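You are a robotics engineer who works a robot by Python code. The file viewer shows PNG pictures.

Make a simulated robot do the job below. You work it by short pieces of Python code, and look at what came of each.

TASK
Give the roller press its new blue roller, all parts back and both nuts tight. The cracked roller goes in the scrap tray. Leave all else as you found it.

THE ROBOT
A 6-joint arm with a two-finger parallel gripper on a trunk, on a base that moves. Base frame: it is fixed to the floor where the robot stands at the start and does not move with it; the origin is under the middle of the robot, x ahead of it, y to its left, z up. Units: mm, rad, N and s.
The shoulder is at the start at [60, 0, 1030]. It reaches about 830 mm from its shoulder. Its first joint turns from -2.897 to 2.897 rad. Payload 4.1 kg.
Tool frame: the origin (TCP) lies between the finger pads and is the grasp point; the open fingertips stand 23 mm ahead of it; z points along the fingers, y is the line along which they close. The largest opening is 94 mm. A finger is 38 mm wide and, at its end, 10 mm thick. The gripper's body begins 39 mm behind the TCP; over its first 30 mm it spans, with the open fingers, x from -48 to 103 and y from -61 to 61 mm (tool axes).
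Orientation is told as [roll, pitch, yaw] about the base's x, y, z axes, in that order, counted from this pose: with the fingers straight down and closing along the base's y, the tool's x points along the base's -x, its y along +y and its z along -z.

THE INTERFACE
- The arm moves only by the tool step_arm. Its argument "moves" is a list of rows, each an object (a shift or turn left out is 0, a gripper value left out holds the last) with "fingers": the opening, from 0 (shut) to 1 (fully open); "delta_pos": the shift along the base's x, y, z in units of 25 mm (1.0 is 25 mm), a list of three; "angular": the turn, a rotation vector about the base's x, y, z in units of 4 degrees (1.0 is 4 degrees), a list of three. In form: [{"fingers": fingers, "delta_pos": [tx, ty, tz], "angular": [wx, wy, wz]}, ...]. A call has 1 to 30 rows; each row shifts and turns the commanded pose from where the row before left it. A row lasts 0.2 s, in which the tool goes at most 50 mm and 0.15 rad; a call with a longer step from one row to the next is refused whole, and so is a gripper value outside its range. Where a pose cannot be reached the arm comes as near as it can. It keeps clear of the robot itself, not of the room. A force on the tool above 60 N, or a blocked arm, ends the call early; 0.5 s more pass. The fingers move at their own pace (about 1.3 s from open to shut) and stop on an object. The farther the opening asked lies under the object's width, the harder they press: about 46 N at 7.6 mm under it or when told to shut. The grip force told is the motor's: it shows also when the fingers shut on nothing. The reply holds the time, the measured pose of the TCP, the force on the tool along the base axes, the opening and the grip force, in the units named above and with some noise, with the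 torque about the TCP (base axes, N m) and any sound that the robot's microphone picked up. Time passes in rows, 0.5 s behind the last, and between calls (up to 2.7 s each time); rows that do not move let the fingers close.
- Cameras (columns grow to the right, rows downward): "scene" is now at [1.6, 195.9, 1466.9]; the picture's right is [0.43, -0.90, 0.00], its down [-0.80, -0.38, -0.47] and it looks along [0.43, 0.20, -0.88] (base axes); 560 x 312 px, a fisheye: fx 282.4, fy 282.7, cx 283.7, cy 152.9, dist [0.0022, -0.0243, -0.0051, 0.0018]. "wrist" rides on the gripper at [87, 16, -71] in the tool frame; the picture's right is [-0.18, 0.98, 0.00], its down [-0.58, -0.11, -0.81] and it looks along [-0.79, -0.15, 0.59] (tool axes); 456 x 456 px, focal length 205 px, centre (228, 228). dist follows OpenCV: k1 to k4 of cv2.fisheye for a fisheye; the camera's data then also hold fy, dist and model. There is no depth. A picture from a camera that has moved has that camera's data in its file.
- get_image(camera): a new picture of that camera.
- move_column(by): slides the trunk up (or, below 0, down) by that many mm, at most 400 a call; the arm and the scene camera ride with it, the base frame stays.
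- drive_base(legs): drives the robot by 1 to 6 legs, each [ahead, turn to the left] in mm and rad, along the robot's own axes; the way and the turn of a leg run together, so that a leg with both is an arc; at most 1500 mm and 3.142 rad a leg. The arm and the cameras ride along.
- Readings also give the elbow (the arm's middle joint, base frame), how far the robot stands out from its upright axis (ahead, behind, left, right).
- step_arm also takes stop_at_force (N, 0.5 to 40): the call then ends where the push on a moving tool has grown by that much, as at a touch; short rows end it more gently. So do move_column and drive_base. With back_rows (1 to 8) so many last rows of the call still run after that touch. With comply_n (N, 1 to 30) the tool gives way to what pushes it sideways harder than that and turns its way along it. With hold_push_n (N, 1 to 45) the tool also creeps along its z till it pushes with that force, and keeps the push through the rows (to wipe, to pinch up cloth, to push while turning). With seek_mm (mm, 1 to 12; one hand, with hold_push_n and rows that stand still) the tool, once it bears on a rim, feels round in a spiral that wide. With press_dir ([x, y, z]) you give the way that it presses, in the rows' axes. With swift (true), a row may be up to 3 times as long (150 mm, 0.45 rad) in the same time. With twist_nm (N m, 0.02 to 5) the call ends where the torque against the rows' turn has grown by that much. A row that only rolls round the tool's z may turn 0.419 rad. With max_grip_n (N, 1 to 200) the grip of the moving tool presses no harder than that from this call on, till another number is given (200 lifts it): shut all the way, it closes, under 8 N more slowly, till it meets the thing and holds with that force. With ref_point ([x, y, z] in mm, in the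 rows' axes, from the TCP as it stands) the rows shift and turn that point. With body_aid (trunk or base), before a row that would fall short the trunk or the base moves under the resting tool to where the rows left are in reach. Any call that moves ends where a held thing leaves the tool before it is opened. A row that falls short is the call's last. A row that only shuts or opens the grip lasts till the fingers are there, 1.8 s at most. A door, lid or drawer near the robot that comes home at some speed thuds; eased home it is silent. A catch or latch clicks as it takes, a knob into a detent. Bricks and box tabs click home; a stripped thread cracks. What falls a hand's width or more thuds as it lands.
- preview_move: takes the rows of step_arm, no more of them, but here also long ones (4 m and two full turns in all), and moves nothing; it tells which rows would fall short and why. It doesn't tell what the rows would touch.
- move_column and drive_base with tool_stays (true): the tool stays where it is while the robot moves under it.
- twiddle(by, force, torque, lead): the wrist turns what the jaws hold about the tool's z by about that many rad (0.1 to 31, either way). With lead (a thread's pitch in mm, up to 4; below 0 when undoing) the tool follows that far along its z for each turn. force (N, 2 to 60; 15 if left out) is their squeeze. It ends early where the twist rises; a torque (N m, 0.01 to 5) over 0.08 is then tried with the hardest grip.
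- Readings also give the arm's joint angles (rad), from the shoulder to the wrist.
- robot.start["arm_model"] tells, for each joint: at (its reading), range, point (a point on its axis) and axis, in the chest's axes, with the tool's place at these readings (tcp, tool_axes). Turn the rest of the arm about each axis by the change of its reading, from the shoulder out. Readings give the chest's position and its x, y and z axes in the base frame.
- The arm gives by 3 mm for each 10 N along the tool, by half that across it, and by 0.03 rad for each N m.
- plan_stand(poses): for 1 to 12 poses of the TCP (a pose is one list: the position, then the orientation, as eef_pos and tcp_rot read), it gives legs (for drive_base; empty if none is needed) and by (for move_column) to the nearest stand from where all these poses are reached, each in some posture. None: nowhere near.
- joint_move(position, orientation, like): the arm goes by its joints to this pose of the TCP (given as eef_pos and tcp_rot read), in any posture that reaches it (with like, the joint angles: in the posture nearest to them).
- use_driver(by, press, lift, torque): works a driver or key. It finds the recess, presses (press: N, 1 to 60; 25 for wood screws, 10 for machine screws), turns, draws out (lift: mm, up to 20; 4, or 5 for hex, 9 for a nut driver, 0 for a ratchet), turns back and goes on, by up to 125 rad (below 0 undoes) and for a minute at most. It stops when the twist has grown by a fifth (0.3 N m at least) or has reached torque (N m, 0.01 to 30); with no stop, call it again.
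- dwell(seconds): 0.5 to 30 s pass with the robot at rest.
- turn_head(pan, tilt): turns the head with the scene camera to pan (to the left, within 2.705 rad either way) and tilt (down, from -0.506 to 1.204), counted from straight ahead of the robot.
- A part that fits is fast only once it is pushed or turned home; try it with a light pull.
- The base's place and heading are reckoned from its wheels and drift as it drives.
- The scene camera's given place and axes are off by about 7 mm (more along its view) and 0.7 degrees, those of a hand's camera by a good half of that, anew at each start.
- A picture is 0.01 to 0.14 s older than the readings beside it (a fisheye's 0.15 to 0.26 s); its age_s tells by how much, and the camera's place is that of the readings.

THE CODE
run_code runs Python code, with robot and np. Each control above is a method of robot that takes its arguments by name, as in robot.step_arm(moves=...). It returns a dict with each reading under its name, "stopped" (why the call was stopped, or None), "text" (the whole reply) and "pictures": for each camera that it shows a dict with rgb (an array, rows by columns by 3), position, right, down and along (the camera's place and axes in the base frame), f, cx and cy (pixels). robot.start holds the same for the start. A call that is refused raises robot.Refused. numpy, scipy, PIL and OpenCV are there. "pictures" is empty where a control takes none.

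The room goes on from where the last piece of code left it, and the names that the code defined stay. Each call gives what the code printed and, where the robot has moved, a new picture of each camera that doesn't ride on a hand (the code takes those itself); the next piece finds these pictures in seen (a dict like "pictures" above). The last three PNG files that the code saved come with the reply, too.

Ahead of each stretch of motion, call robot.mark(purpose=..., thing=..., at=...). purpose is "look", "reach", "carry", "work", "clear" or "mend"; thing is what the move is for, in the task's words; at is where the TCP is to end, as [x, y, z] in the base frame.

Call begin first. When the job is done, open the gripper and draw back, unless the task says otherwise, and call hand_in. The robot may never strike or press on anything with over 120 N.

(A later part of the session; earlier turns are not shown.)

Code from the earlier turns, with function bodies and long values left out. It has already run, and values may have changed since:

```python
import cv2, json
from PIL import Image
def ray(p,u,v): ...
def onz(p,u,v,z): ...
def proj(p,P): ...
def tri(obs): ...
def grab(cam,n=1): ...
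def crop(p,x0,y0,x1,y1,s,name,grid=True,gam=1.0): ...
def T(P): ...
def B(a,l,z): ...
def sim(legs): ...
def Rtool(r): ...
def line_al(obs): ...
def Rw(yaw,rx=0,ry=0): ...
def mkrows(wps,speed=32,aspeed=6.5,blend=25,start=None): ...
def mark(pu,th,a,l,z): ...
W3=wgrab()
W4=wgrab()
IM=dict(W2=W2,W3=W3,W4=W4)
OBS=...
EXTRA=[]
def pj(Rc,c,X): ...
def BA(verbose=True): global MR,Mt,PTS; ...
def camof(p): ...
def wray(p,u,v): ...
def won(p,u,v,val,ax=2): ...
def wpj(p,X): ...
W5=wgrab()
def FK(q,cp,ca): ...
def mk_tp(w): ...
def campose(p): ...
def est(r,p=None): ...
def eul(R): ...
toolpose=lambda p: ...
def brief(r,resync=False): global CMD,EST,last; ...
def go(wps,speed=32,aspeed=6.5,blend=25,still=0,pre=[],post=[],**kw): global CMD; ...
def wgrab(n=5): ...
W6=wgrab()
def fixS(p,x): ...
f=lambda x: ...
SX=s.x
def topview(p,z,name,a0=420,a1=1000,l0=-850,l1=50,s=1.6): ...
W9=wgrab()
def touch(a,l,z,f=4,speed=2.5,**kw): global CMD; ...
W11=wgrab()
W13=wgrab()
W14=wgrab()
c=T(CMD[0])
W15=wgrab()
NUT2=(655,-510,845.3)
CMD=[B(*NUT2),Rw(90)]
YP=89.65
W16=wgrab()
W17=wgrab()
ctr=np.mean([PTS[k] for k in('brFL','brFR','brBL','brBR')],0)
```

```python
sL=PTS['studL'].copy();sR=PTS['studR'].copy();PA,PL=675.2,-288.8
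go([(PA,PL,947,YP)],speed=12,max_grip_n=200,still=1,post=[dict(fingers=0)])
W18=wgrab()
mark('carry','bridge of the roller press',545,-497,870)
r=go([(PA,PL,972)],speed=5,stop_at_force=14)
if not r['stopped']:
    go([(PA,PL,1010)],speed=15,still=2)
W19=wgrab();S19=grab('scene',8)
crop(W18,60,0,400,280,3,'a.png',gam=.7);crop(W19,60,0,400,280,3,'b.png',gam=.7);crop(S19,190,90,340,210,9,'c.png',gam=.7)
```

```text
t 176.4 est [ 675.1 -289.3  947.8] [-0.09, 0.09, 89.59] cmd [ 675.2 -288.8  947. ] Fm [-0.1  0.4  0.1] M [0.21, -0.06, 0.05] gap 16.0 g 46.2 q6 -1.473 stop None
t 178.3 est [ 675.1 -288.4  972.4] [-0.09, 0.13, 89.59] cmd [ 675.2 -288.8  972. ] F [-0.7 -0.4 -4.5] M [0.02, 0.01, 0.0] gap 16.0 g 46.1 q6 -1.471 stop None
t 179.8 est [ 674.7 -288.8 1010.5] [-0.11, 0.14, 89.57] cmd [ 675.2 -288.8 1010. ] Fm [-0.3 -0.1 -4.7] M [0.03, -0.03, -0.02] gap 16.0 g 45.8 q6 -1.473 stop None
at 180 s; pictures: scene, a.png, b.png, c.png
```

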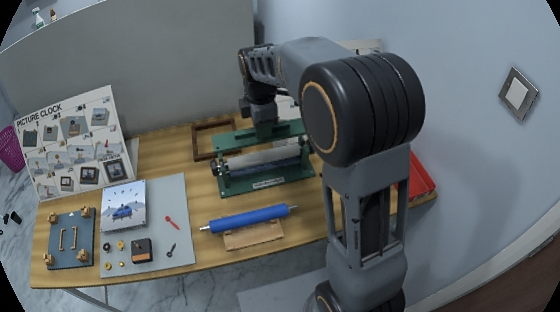

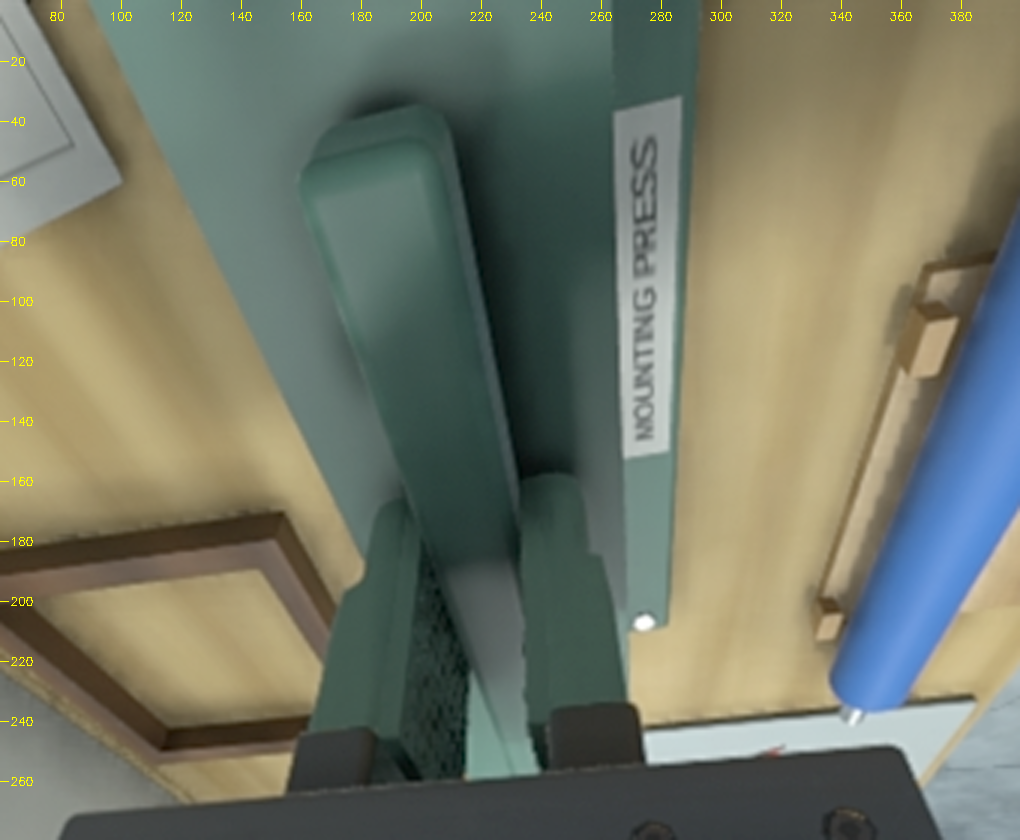

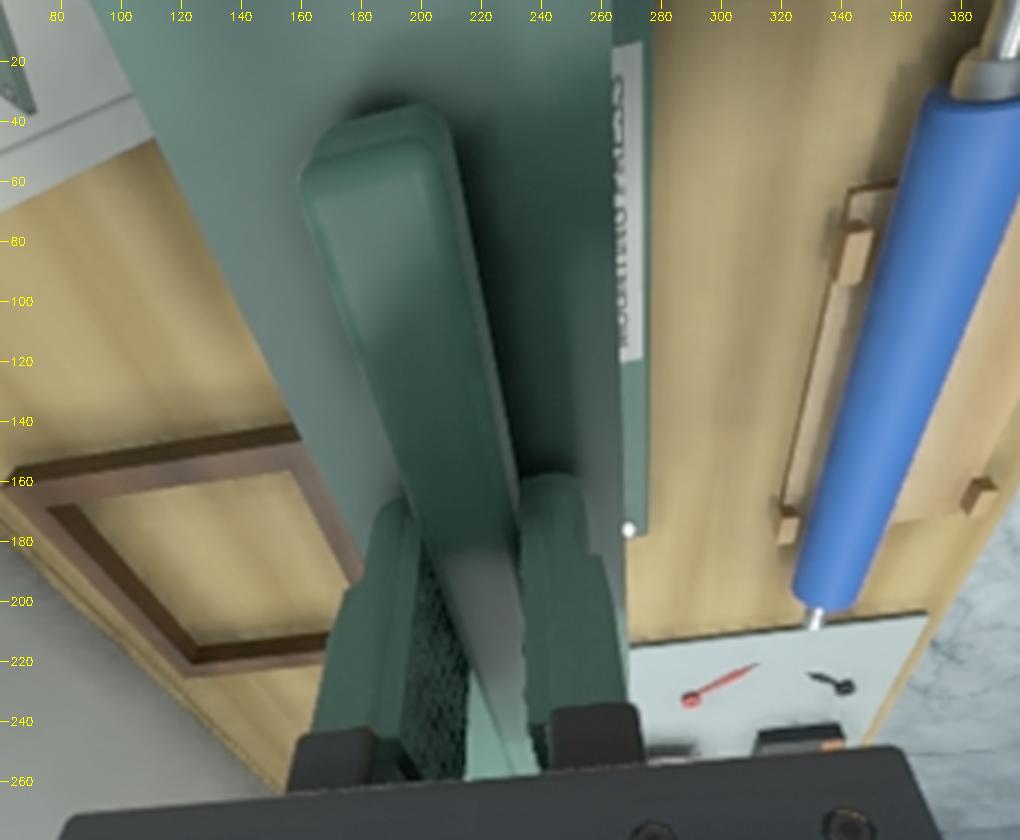

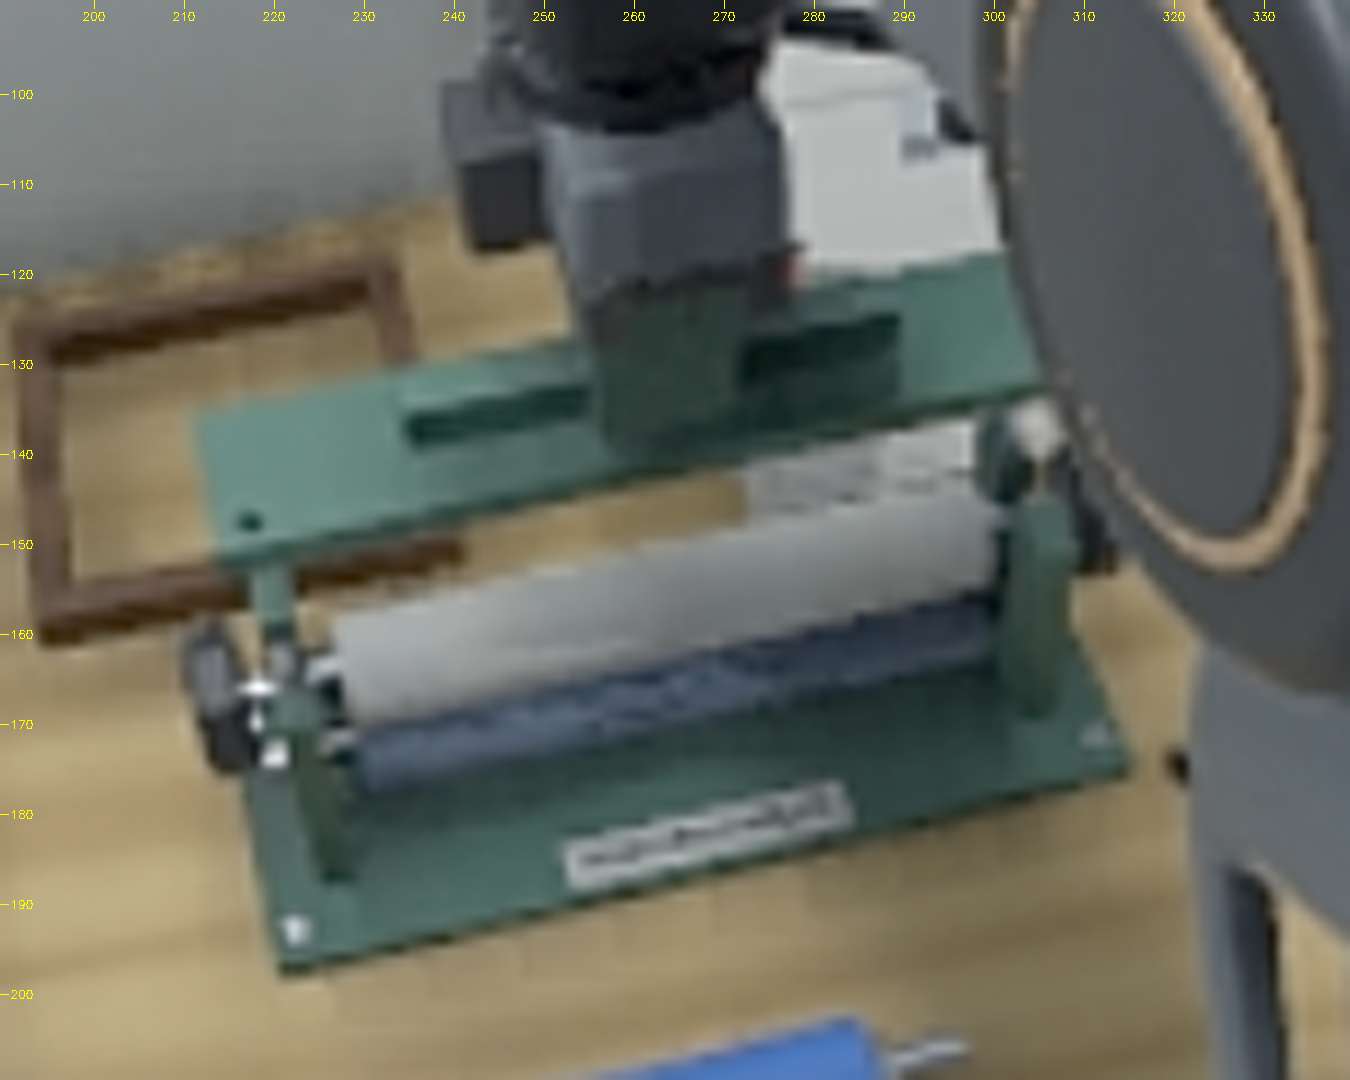

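```python
mark('carry','bridge of the roller press',555,-495,857)
go([(555,-495,985,YP),(555,-495,885)],blend=50,speed=28)
touch(555,-495,850,f=5,speed=4)
W20=wgrab();S20=grab('scene',8)
crop(W20,60,0,400,280,3,'a.png',gam=.7);crop(S20,190,120,390,260,7,'c.png',gam=.7)
```

```text
t 183.0 est [ 555.1 -495.4  885.3] [-0.01, 0.06, 89.67] cmd [ 555. -495.  885.] F [ 0.4 -0.5 -5.4] M [-0.01, 0.02, 0.03] gap 16.0 g 46.2 q6 -2.037 stop None
t 185.1 est [ 555.3 -495.7  866.8] [-0.08, 0.02, 89.61] cmd [ 555.3 -495.7  866.8] F [-0.   0.4 -4.6] M [-0.01, 0.01, 0.02] gap 16.0 g 45.8 q6 -2.033 stop stopped in row 8: the force on the tool changed by as much as was asked; the commanded pose now lies on the row's line, as far along as the tool got
  >> stopped in row 8: the force on the tool changed by as much as was asked; the commanded pose now lies on the row's line, as far along as the tool got
at 185 s; pictures: scene, a.png, c.png
```

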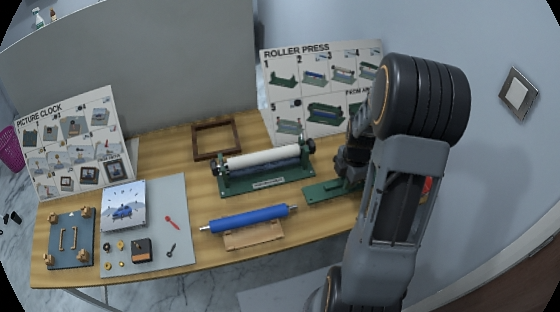

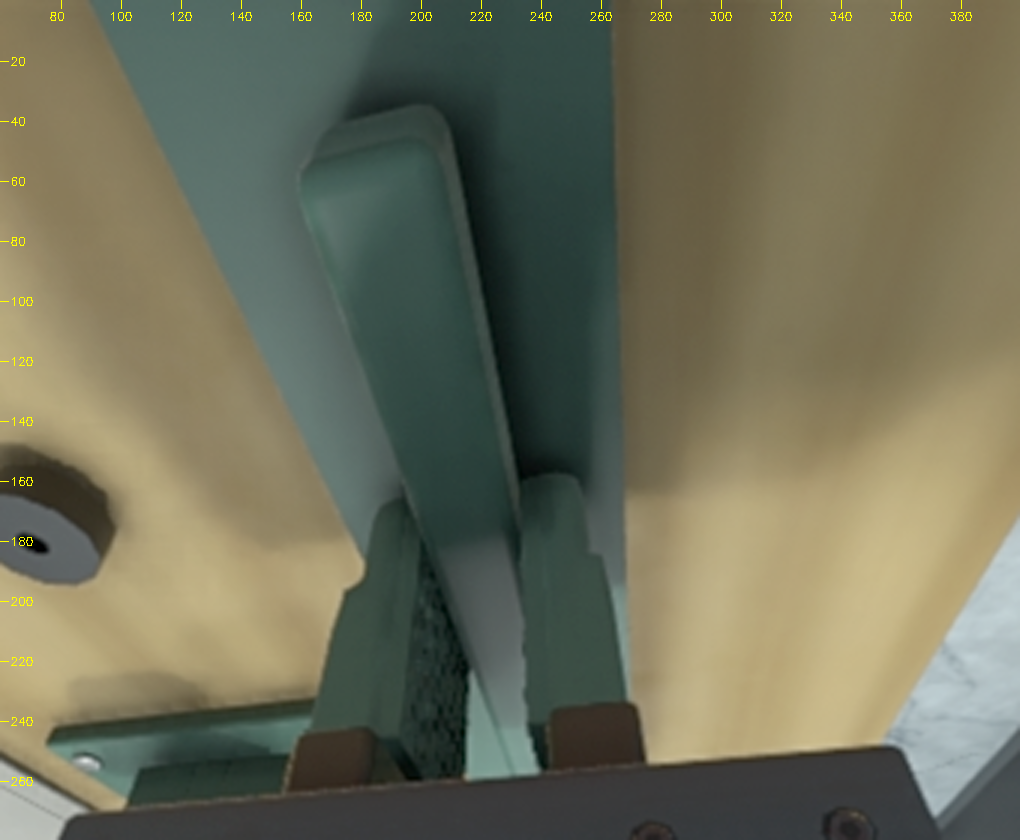

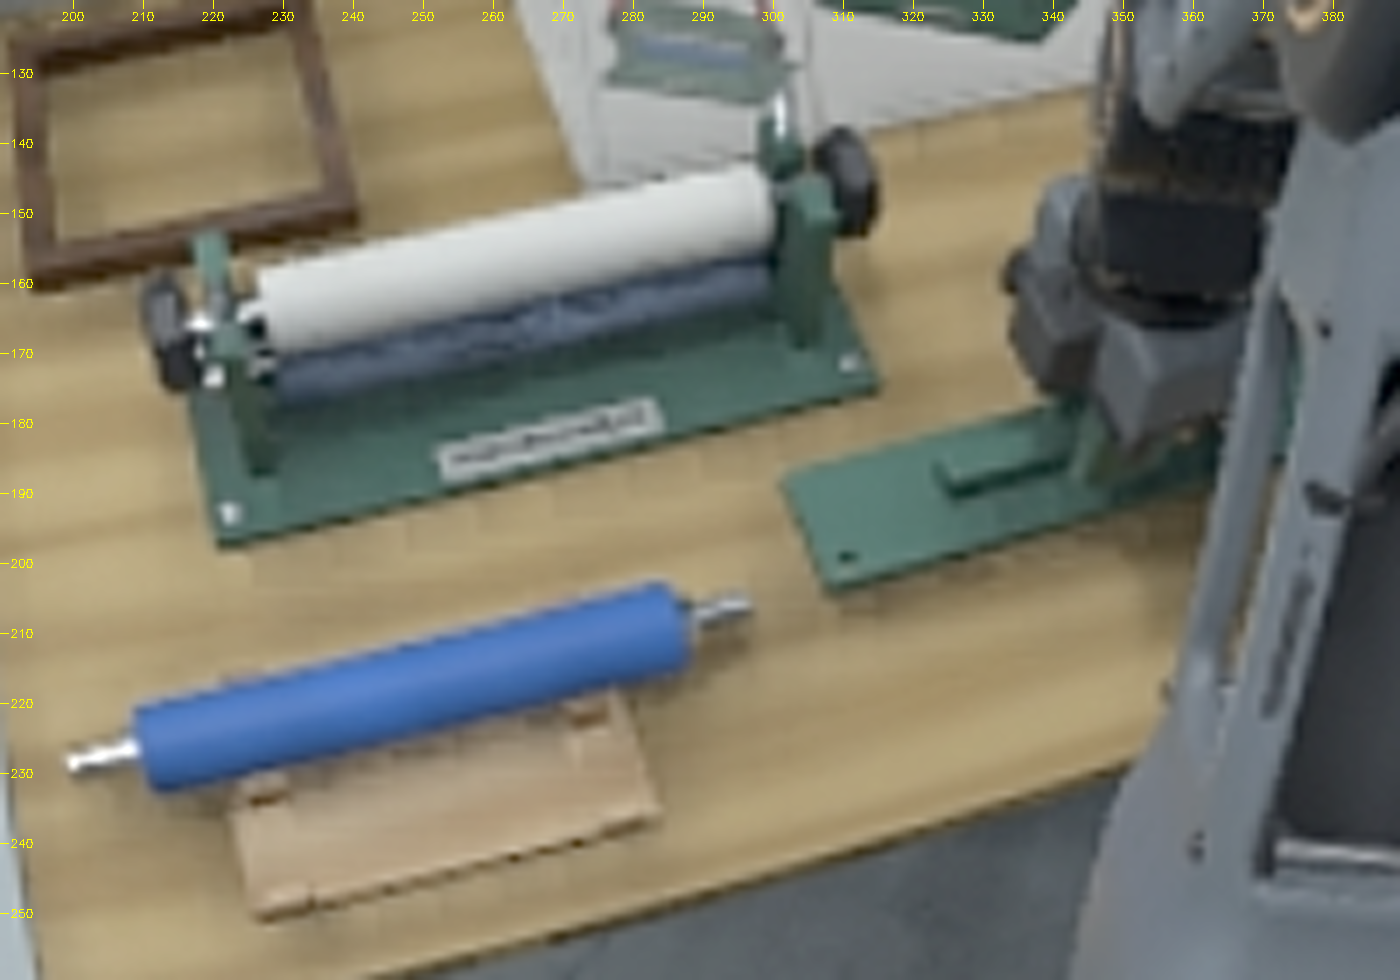

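```python
ims=[cv2.resize(p['rgb'][200:456,0:130][::-1,::-1].copy(),None,fx=3,fy=3,interpolation=cv2.INTER_CUBIC) for p in (W3,W4,W9,W11)]
Image.fromarray(np.hstack(ims)).save('a.png')
crop(W16,165,20,270,100,10,'b.png',gam=.5)
crop(S20,255,35,385,150,10,'c.png',gam=.8)
print('cheek top',won(W5,222,138.3,645.7,0),won(W6,222,156.7,645.7,0),'bridge bottom',won(W5,222,141.7,649.4,0),won(W6,222,160,649.4,0))
```

```text
cheek top [ 645.7 -173.6  912.5] [ 645.7 -173.5  912.1] bridge bottom [ 649.4 -174.4  910.2] [ 649.4 -174.3  910. ]
at 185 s; pictures: a.png, b.png, c.png
```

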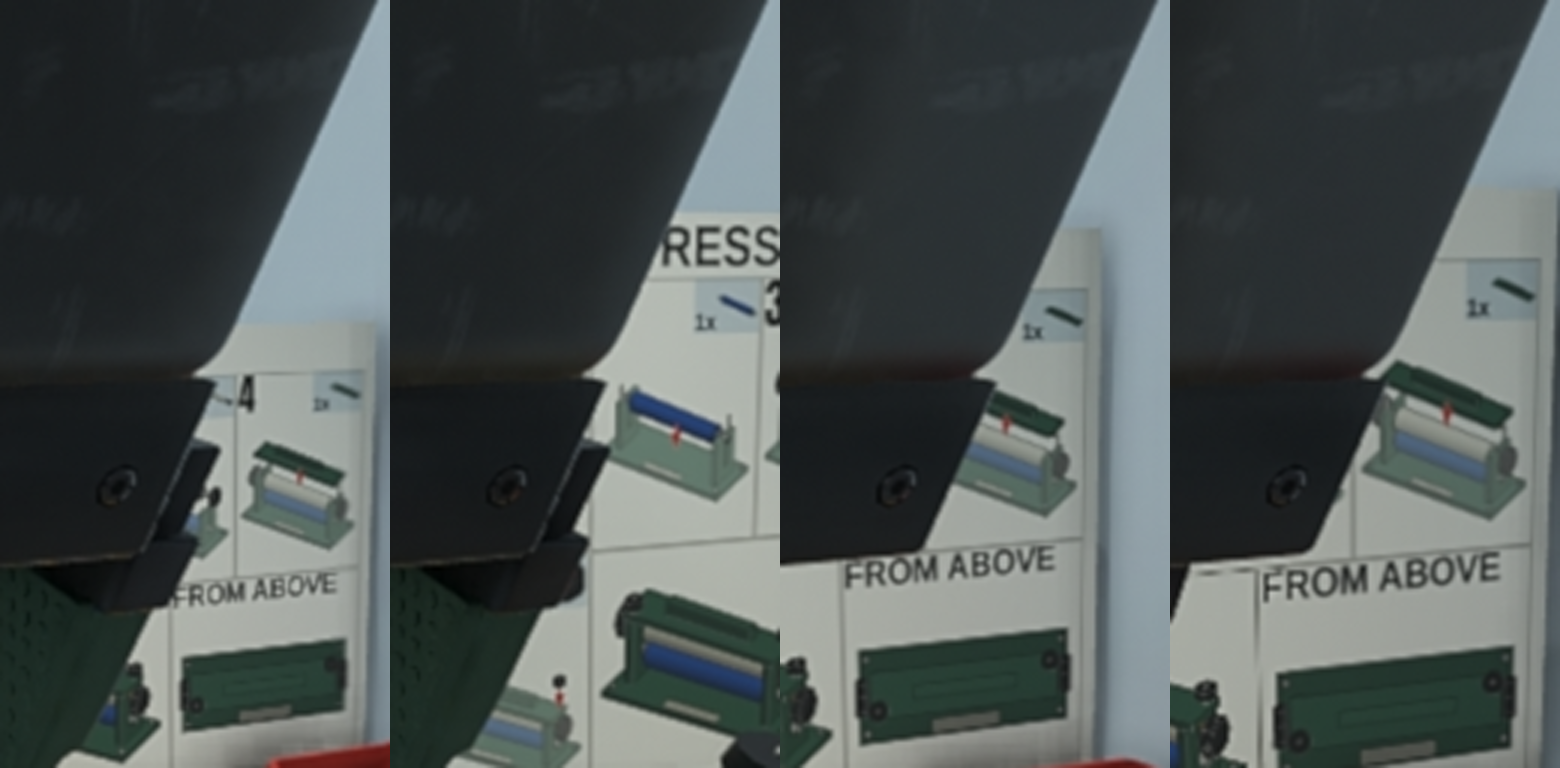

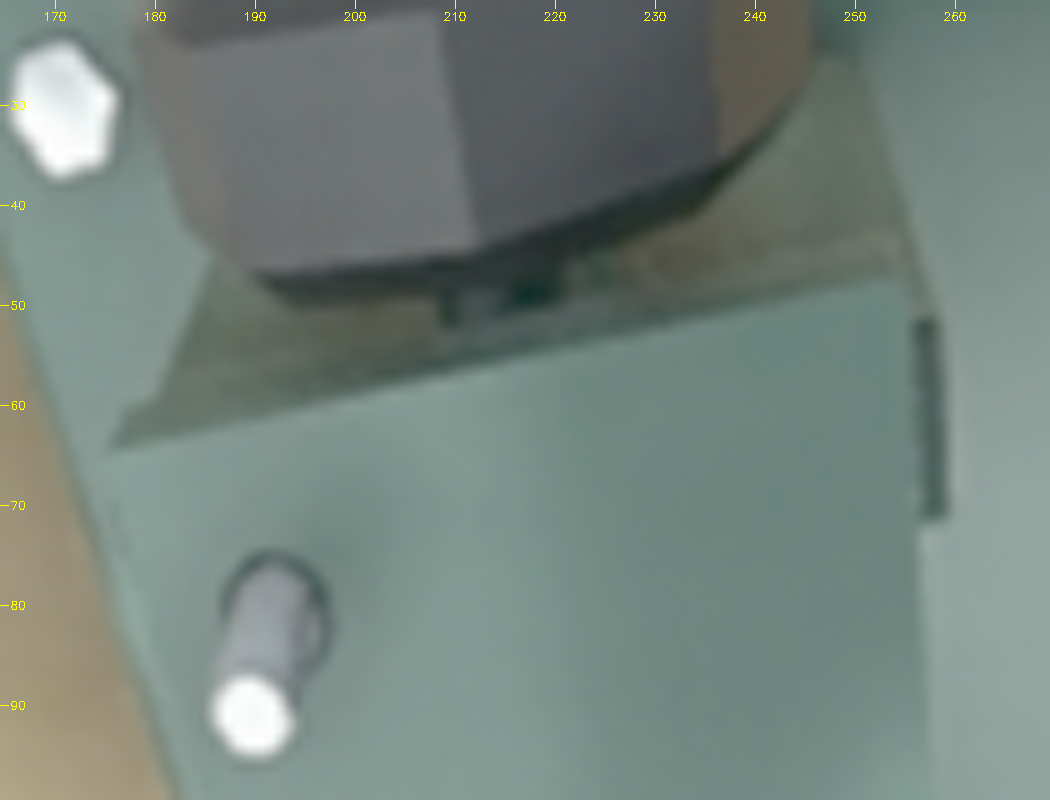

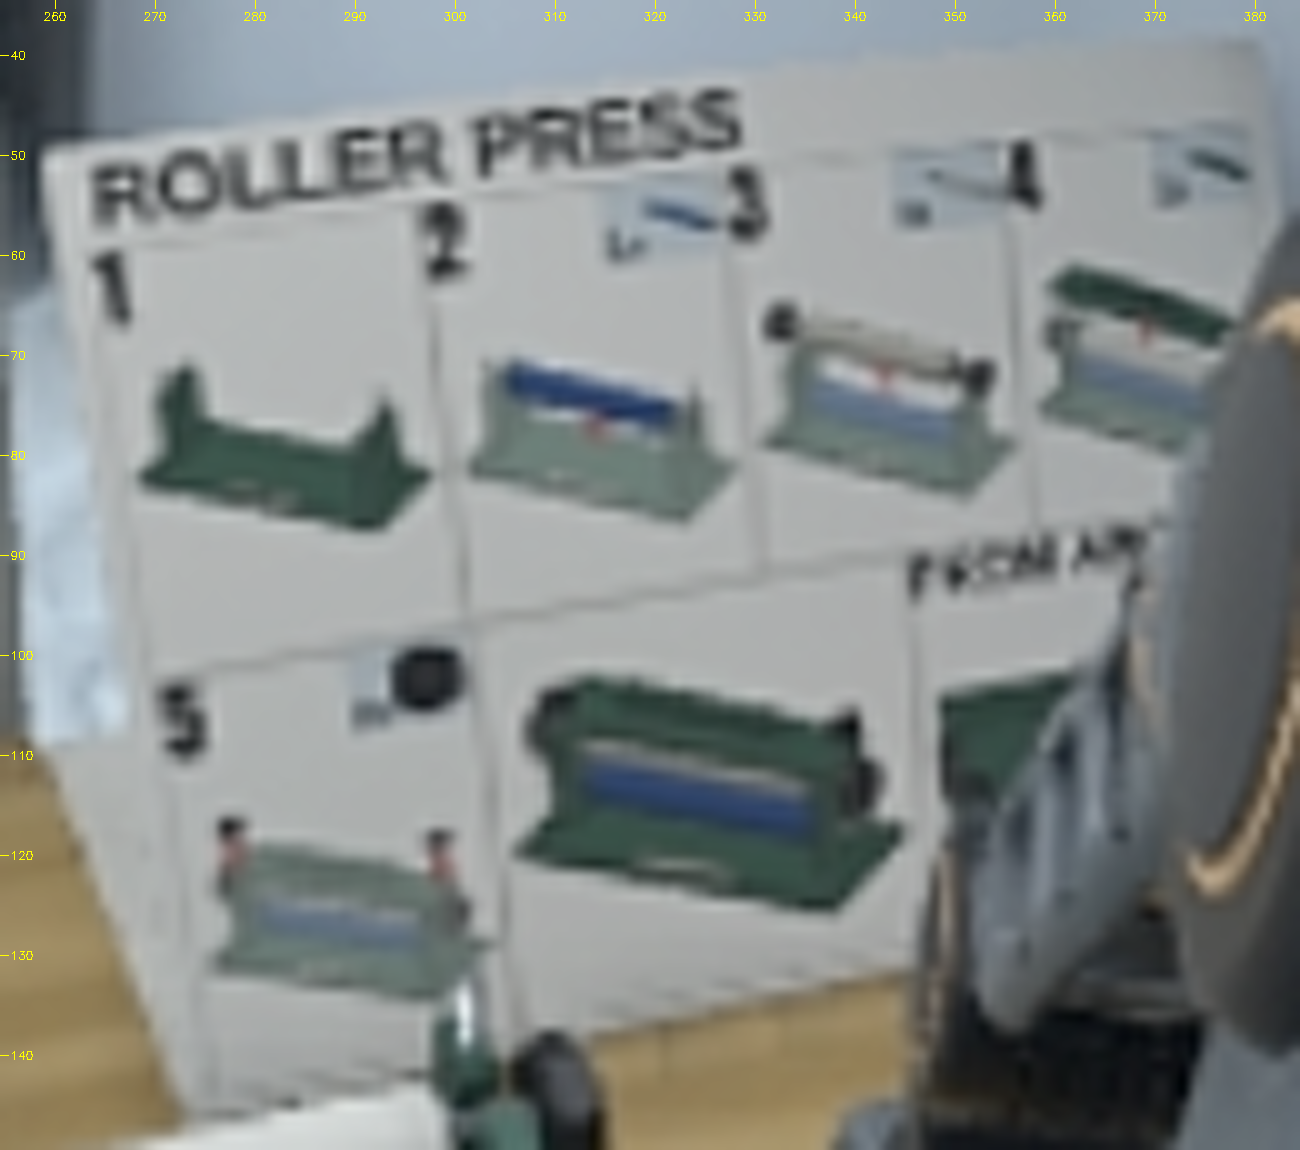

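```python
c=T(CMD[0])
go([(555,-495,c[2]-1.5)],speed=.7,still=3)
```

```text
t 186.7 est [ 554.8 -495.3  866.3] [-0.11, 0.1, 89.56] cmd [ 555.  -495.   865.3] Fm [-1.   0.3  0.3] M [-0.36, 0.07, -0.13] gap 16.0 g 46.2 q6 -2.03 stop None
at 187 s; pictures: scene
```

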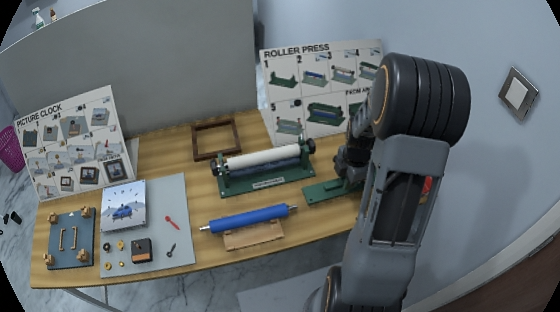

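```python
W21=wgrab();S21=grab('scene',10)
def shift(p,q,x0,y0,x1,y1):
    a=cv2.cvtColor(p['rgb'],cv2.COLOR_RGB2GRAY).astype(np.float32)[y0:y1,x0:x1];b=cv2.cvtColor(q['rgb'],cv2.COLOR_RGB2GRAY).astype(np.float32)[y0:y1,x0:x1]
    w=np.eye(2,3,dtype=np.float32);cc,w=cv2.findTransformECC(a,b,w,cv2.MOTION_TRANSLATION,(3,100,1e-6),None,3);return round(cc,3),np.round(w[:,2].astype(float),2).tolist()
print('nut',shift(W20,W21,40,140,105,200),'base',shift(W20,W21,70,232,150,262),'rib',shift(W20,W21,150,25,220,75),'rib18',shift(W18,W20,150,25,220,75))
print('scene end',shift(S20,S21,297,180,322,208))
crop(S21,280,160,400,230,12,'a.png',gam=.7);crop(W21,0,0,456,456,2,'b.png',gam=.7)
Sx=fixS(S21,SX)
for z in (840,831,820):print(z,proj(Sx,[B(529,-369,z),B(582,-369,z)]))
```

```text
nut (0.966, [-0.42, 0.46]) base (0.983, [-0.15, 0.44]) rib (0.999, [0.1, 0.03]) rib18 (0.948, [0.32, -1.54])
scene end (0.993, [-0.03, 0.09])
840 [[308.1 204.5]
 [301.4 188.5]]
831 [[307.8 206.2]
 [301.2 190.3]]
820 [[307.4 208.2]
 [300.9 192.5]]
at 187 s; pictures: a.png, b.png
```

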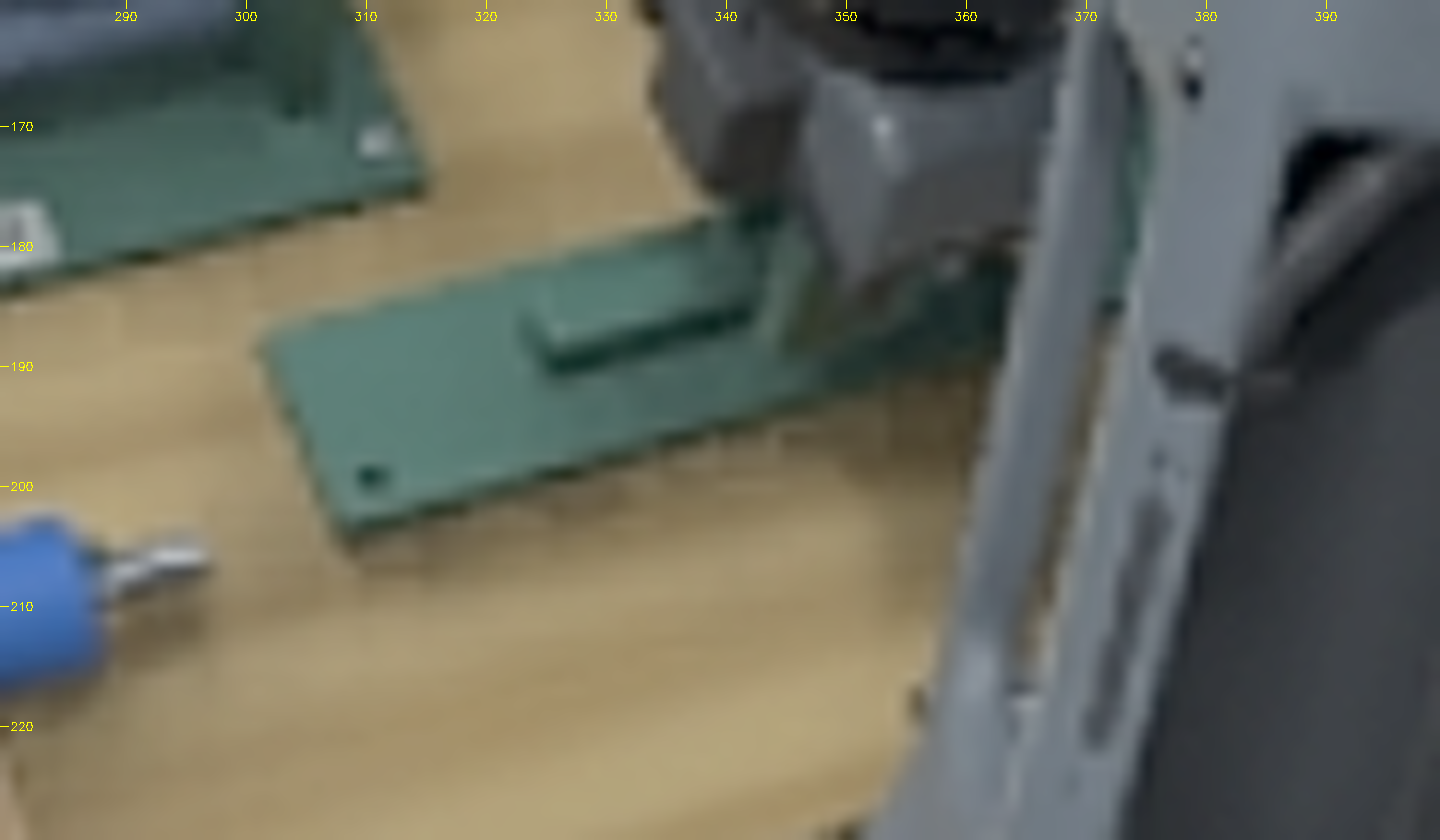

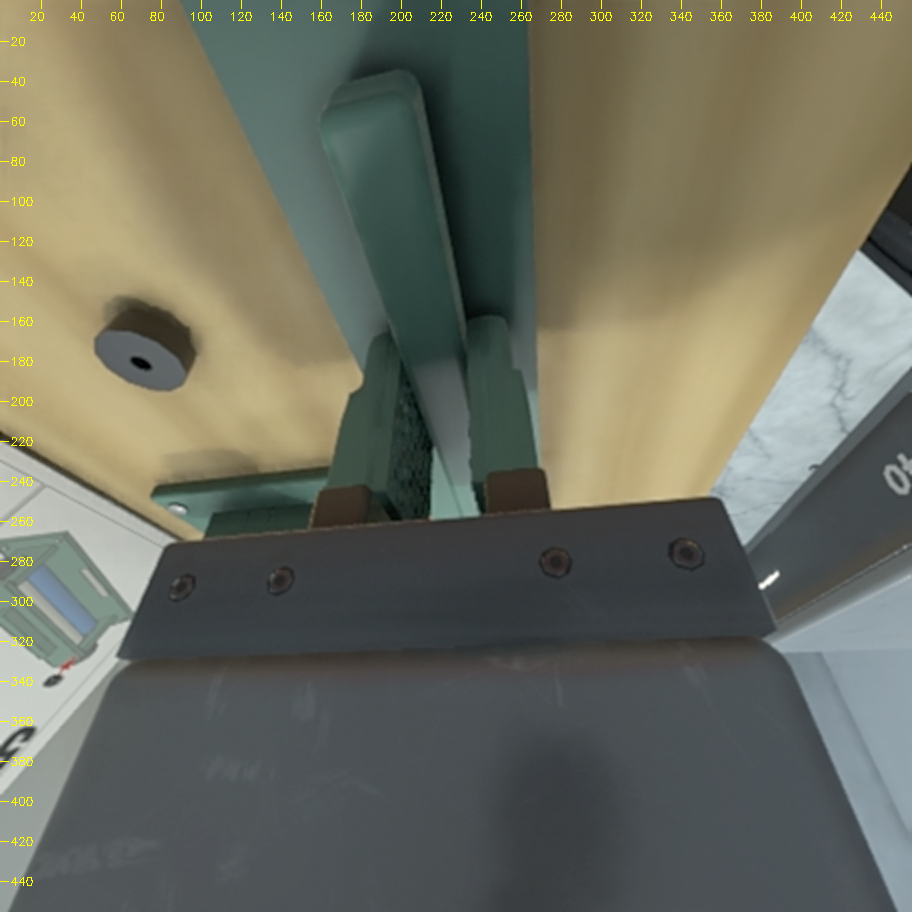

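```python
BR=(555,-495,865.7)
mark('clear','bridge of the roller press',555,-495,940)
go([],pre=[dict(fingers=.27)],still=2)
W22=wgrab()
crop(W22,60,0,400,280,3,'a.png',gam=.7);print(shift(W21,W22,150,25,220,75))
```

```text
t 188.1 est [ 554.6 -495.5  866.3] [-0.1, 0.07, 89.6] cmd [ 555.  -495.   865.3] Fm [ 0.  -0.1 -0.6] M [-0.02, 0.03, 0.0] gap 25.5 g 0.0 q6 -2.032 stop None
(0.992, [0.04, -0.36])
at 188 s; pictures: scene, a.png
```

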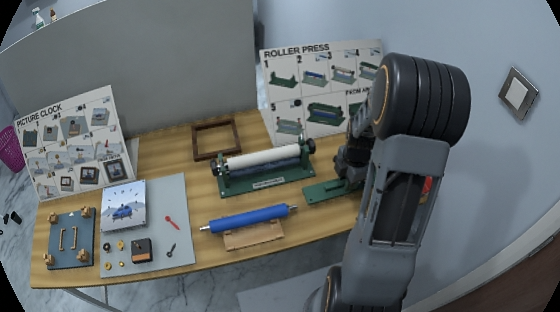

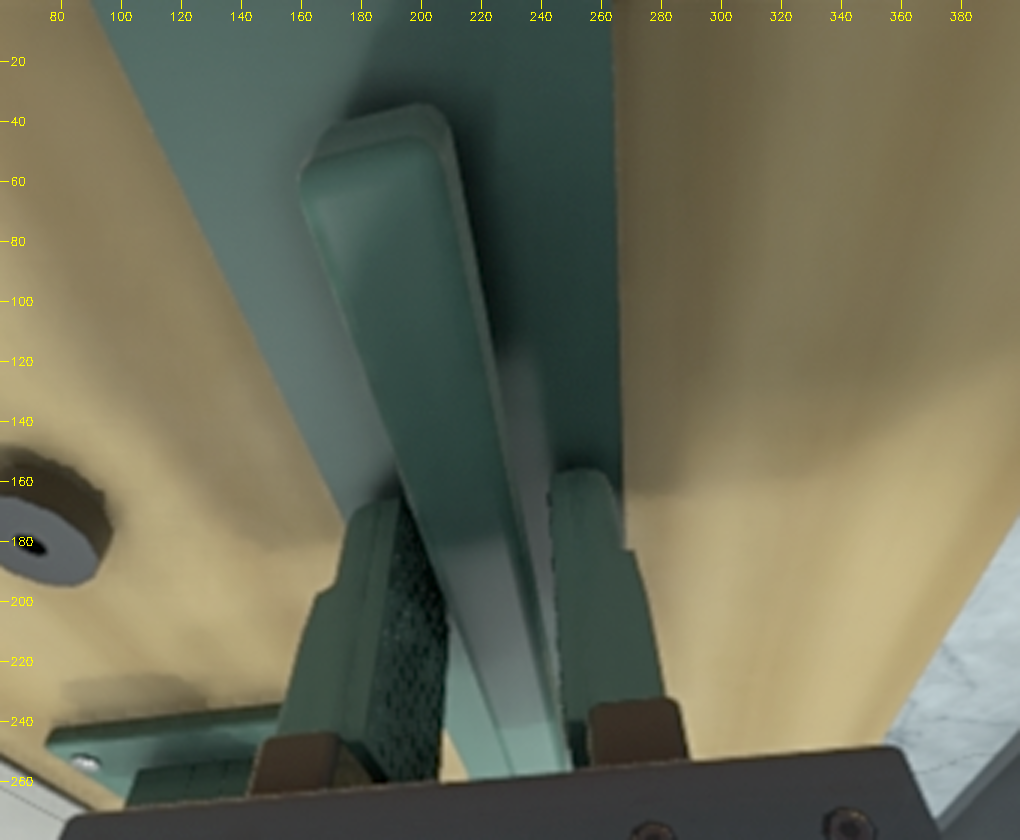

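```python
mark('reach','upper roller',PA,PL,902)
go([(555,-495,925),(PA,-372,1005,YP,.62)],blend=35,still=1)
W23=wgrab()
crop(W23,120,0,340,260,5,'a.png',gam=.7)
crop(W19,300,0,456,220,6,'b.png',gam=.8)
crop(W23,300,60,456,260,6,'c.png',gam=.8)
```

```text
t 190.5 est [ 674.4 -370.5 1004.5] [-0.19, 0.09, 89.61] cmd [ 675.2 -372.  1005. ] F [ 0.5  0.9 -0.2] M [0.03, -0.06, 0.02] gap 58.6 g 0.1 q6 -1.655 stop None
at 191 s; pictures: scene, a.png, b.png, c.png
```

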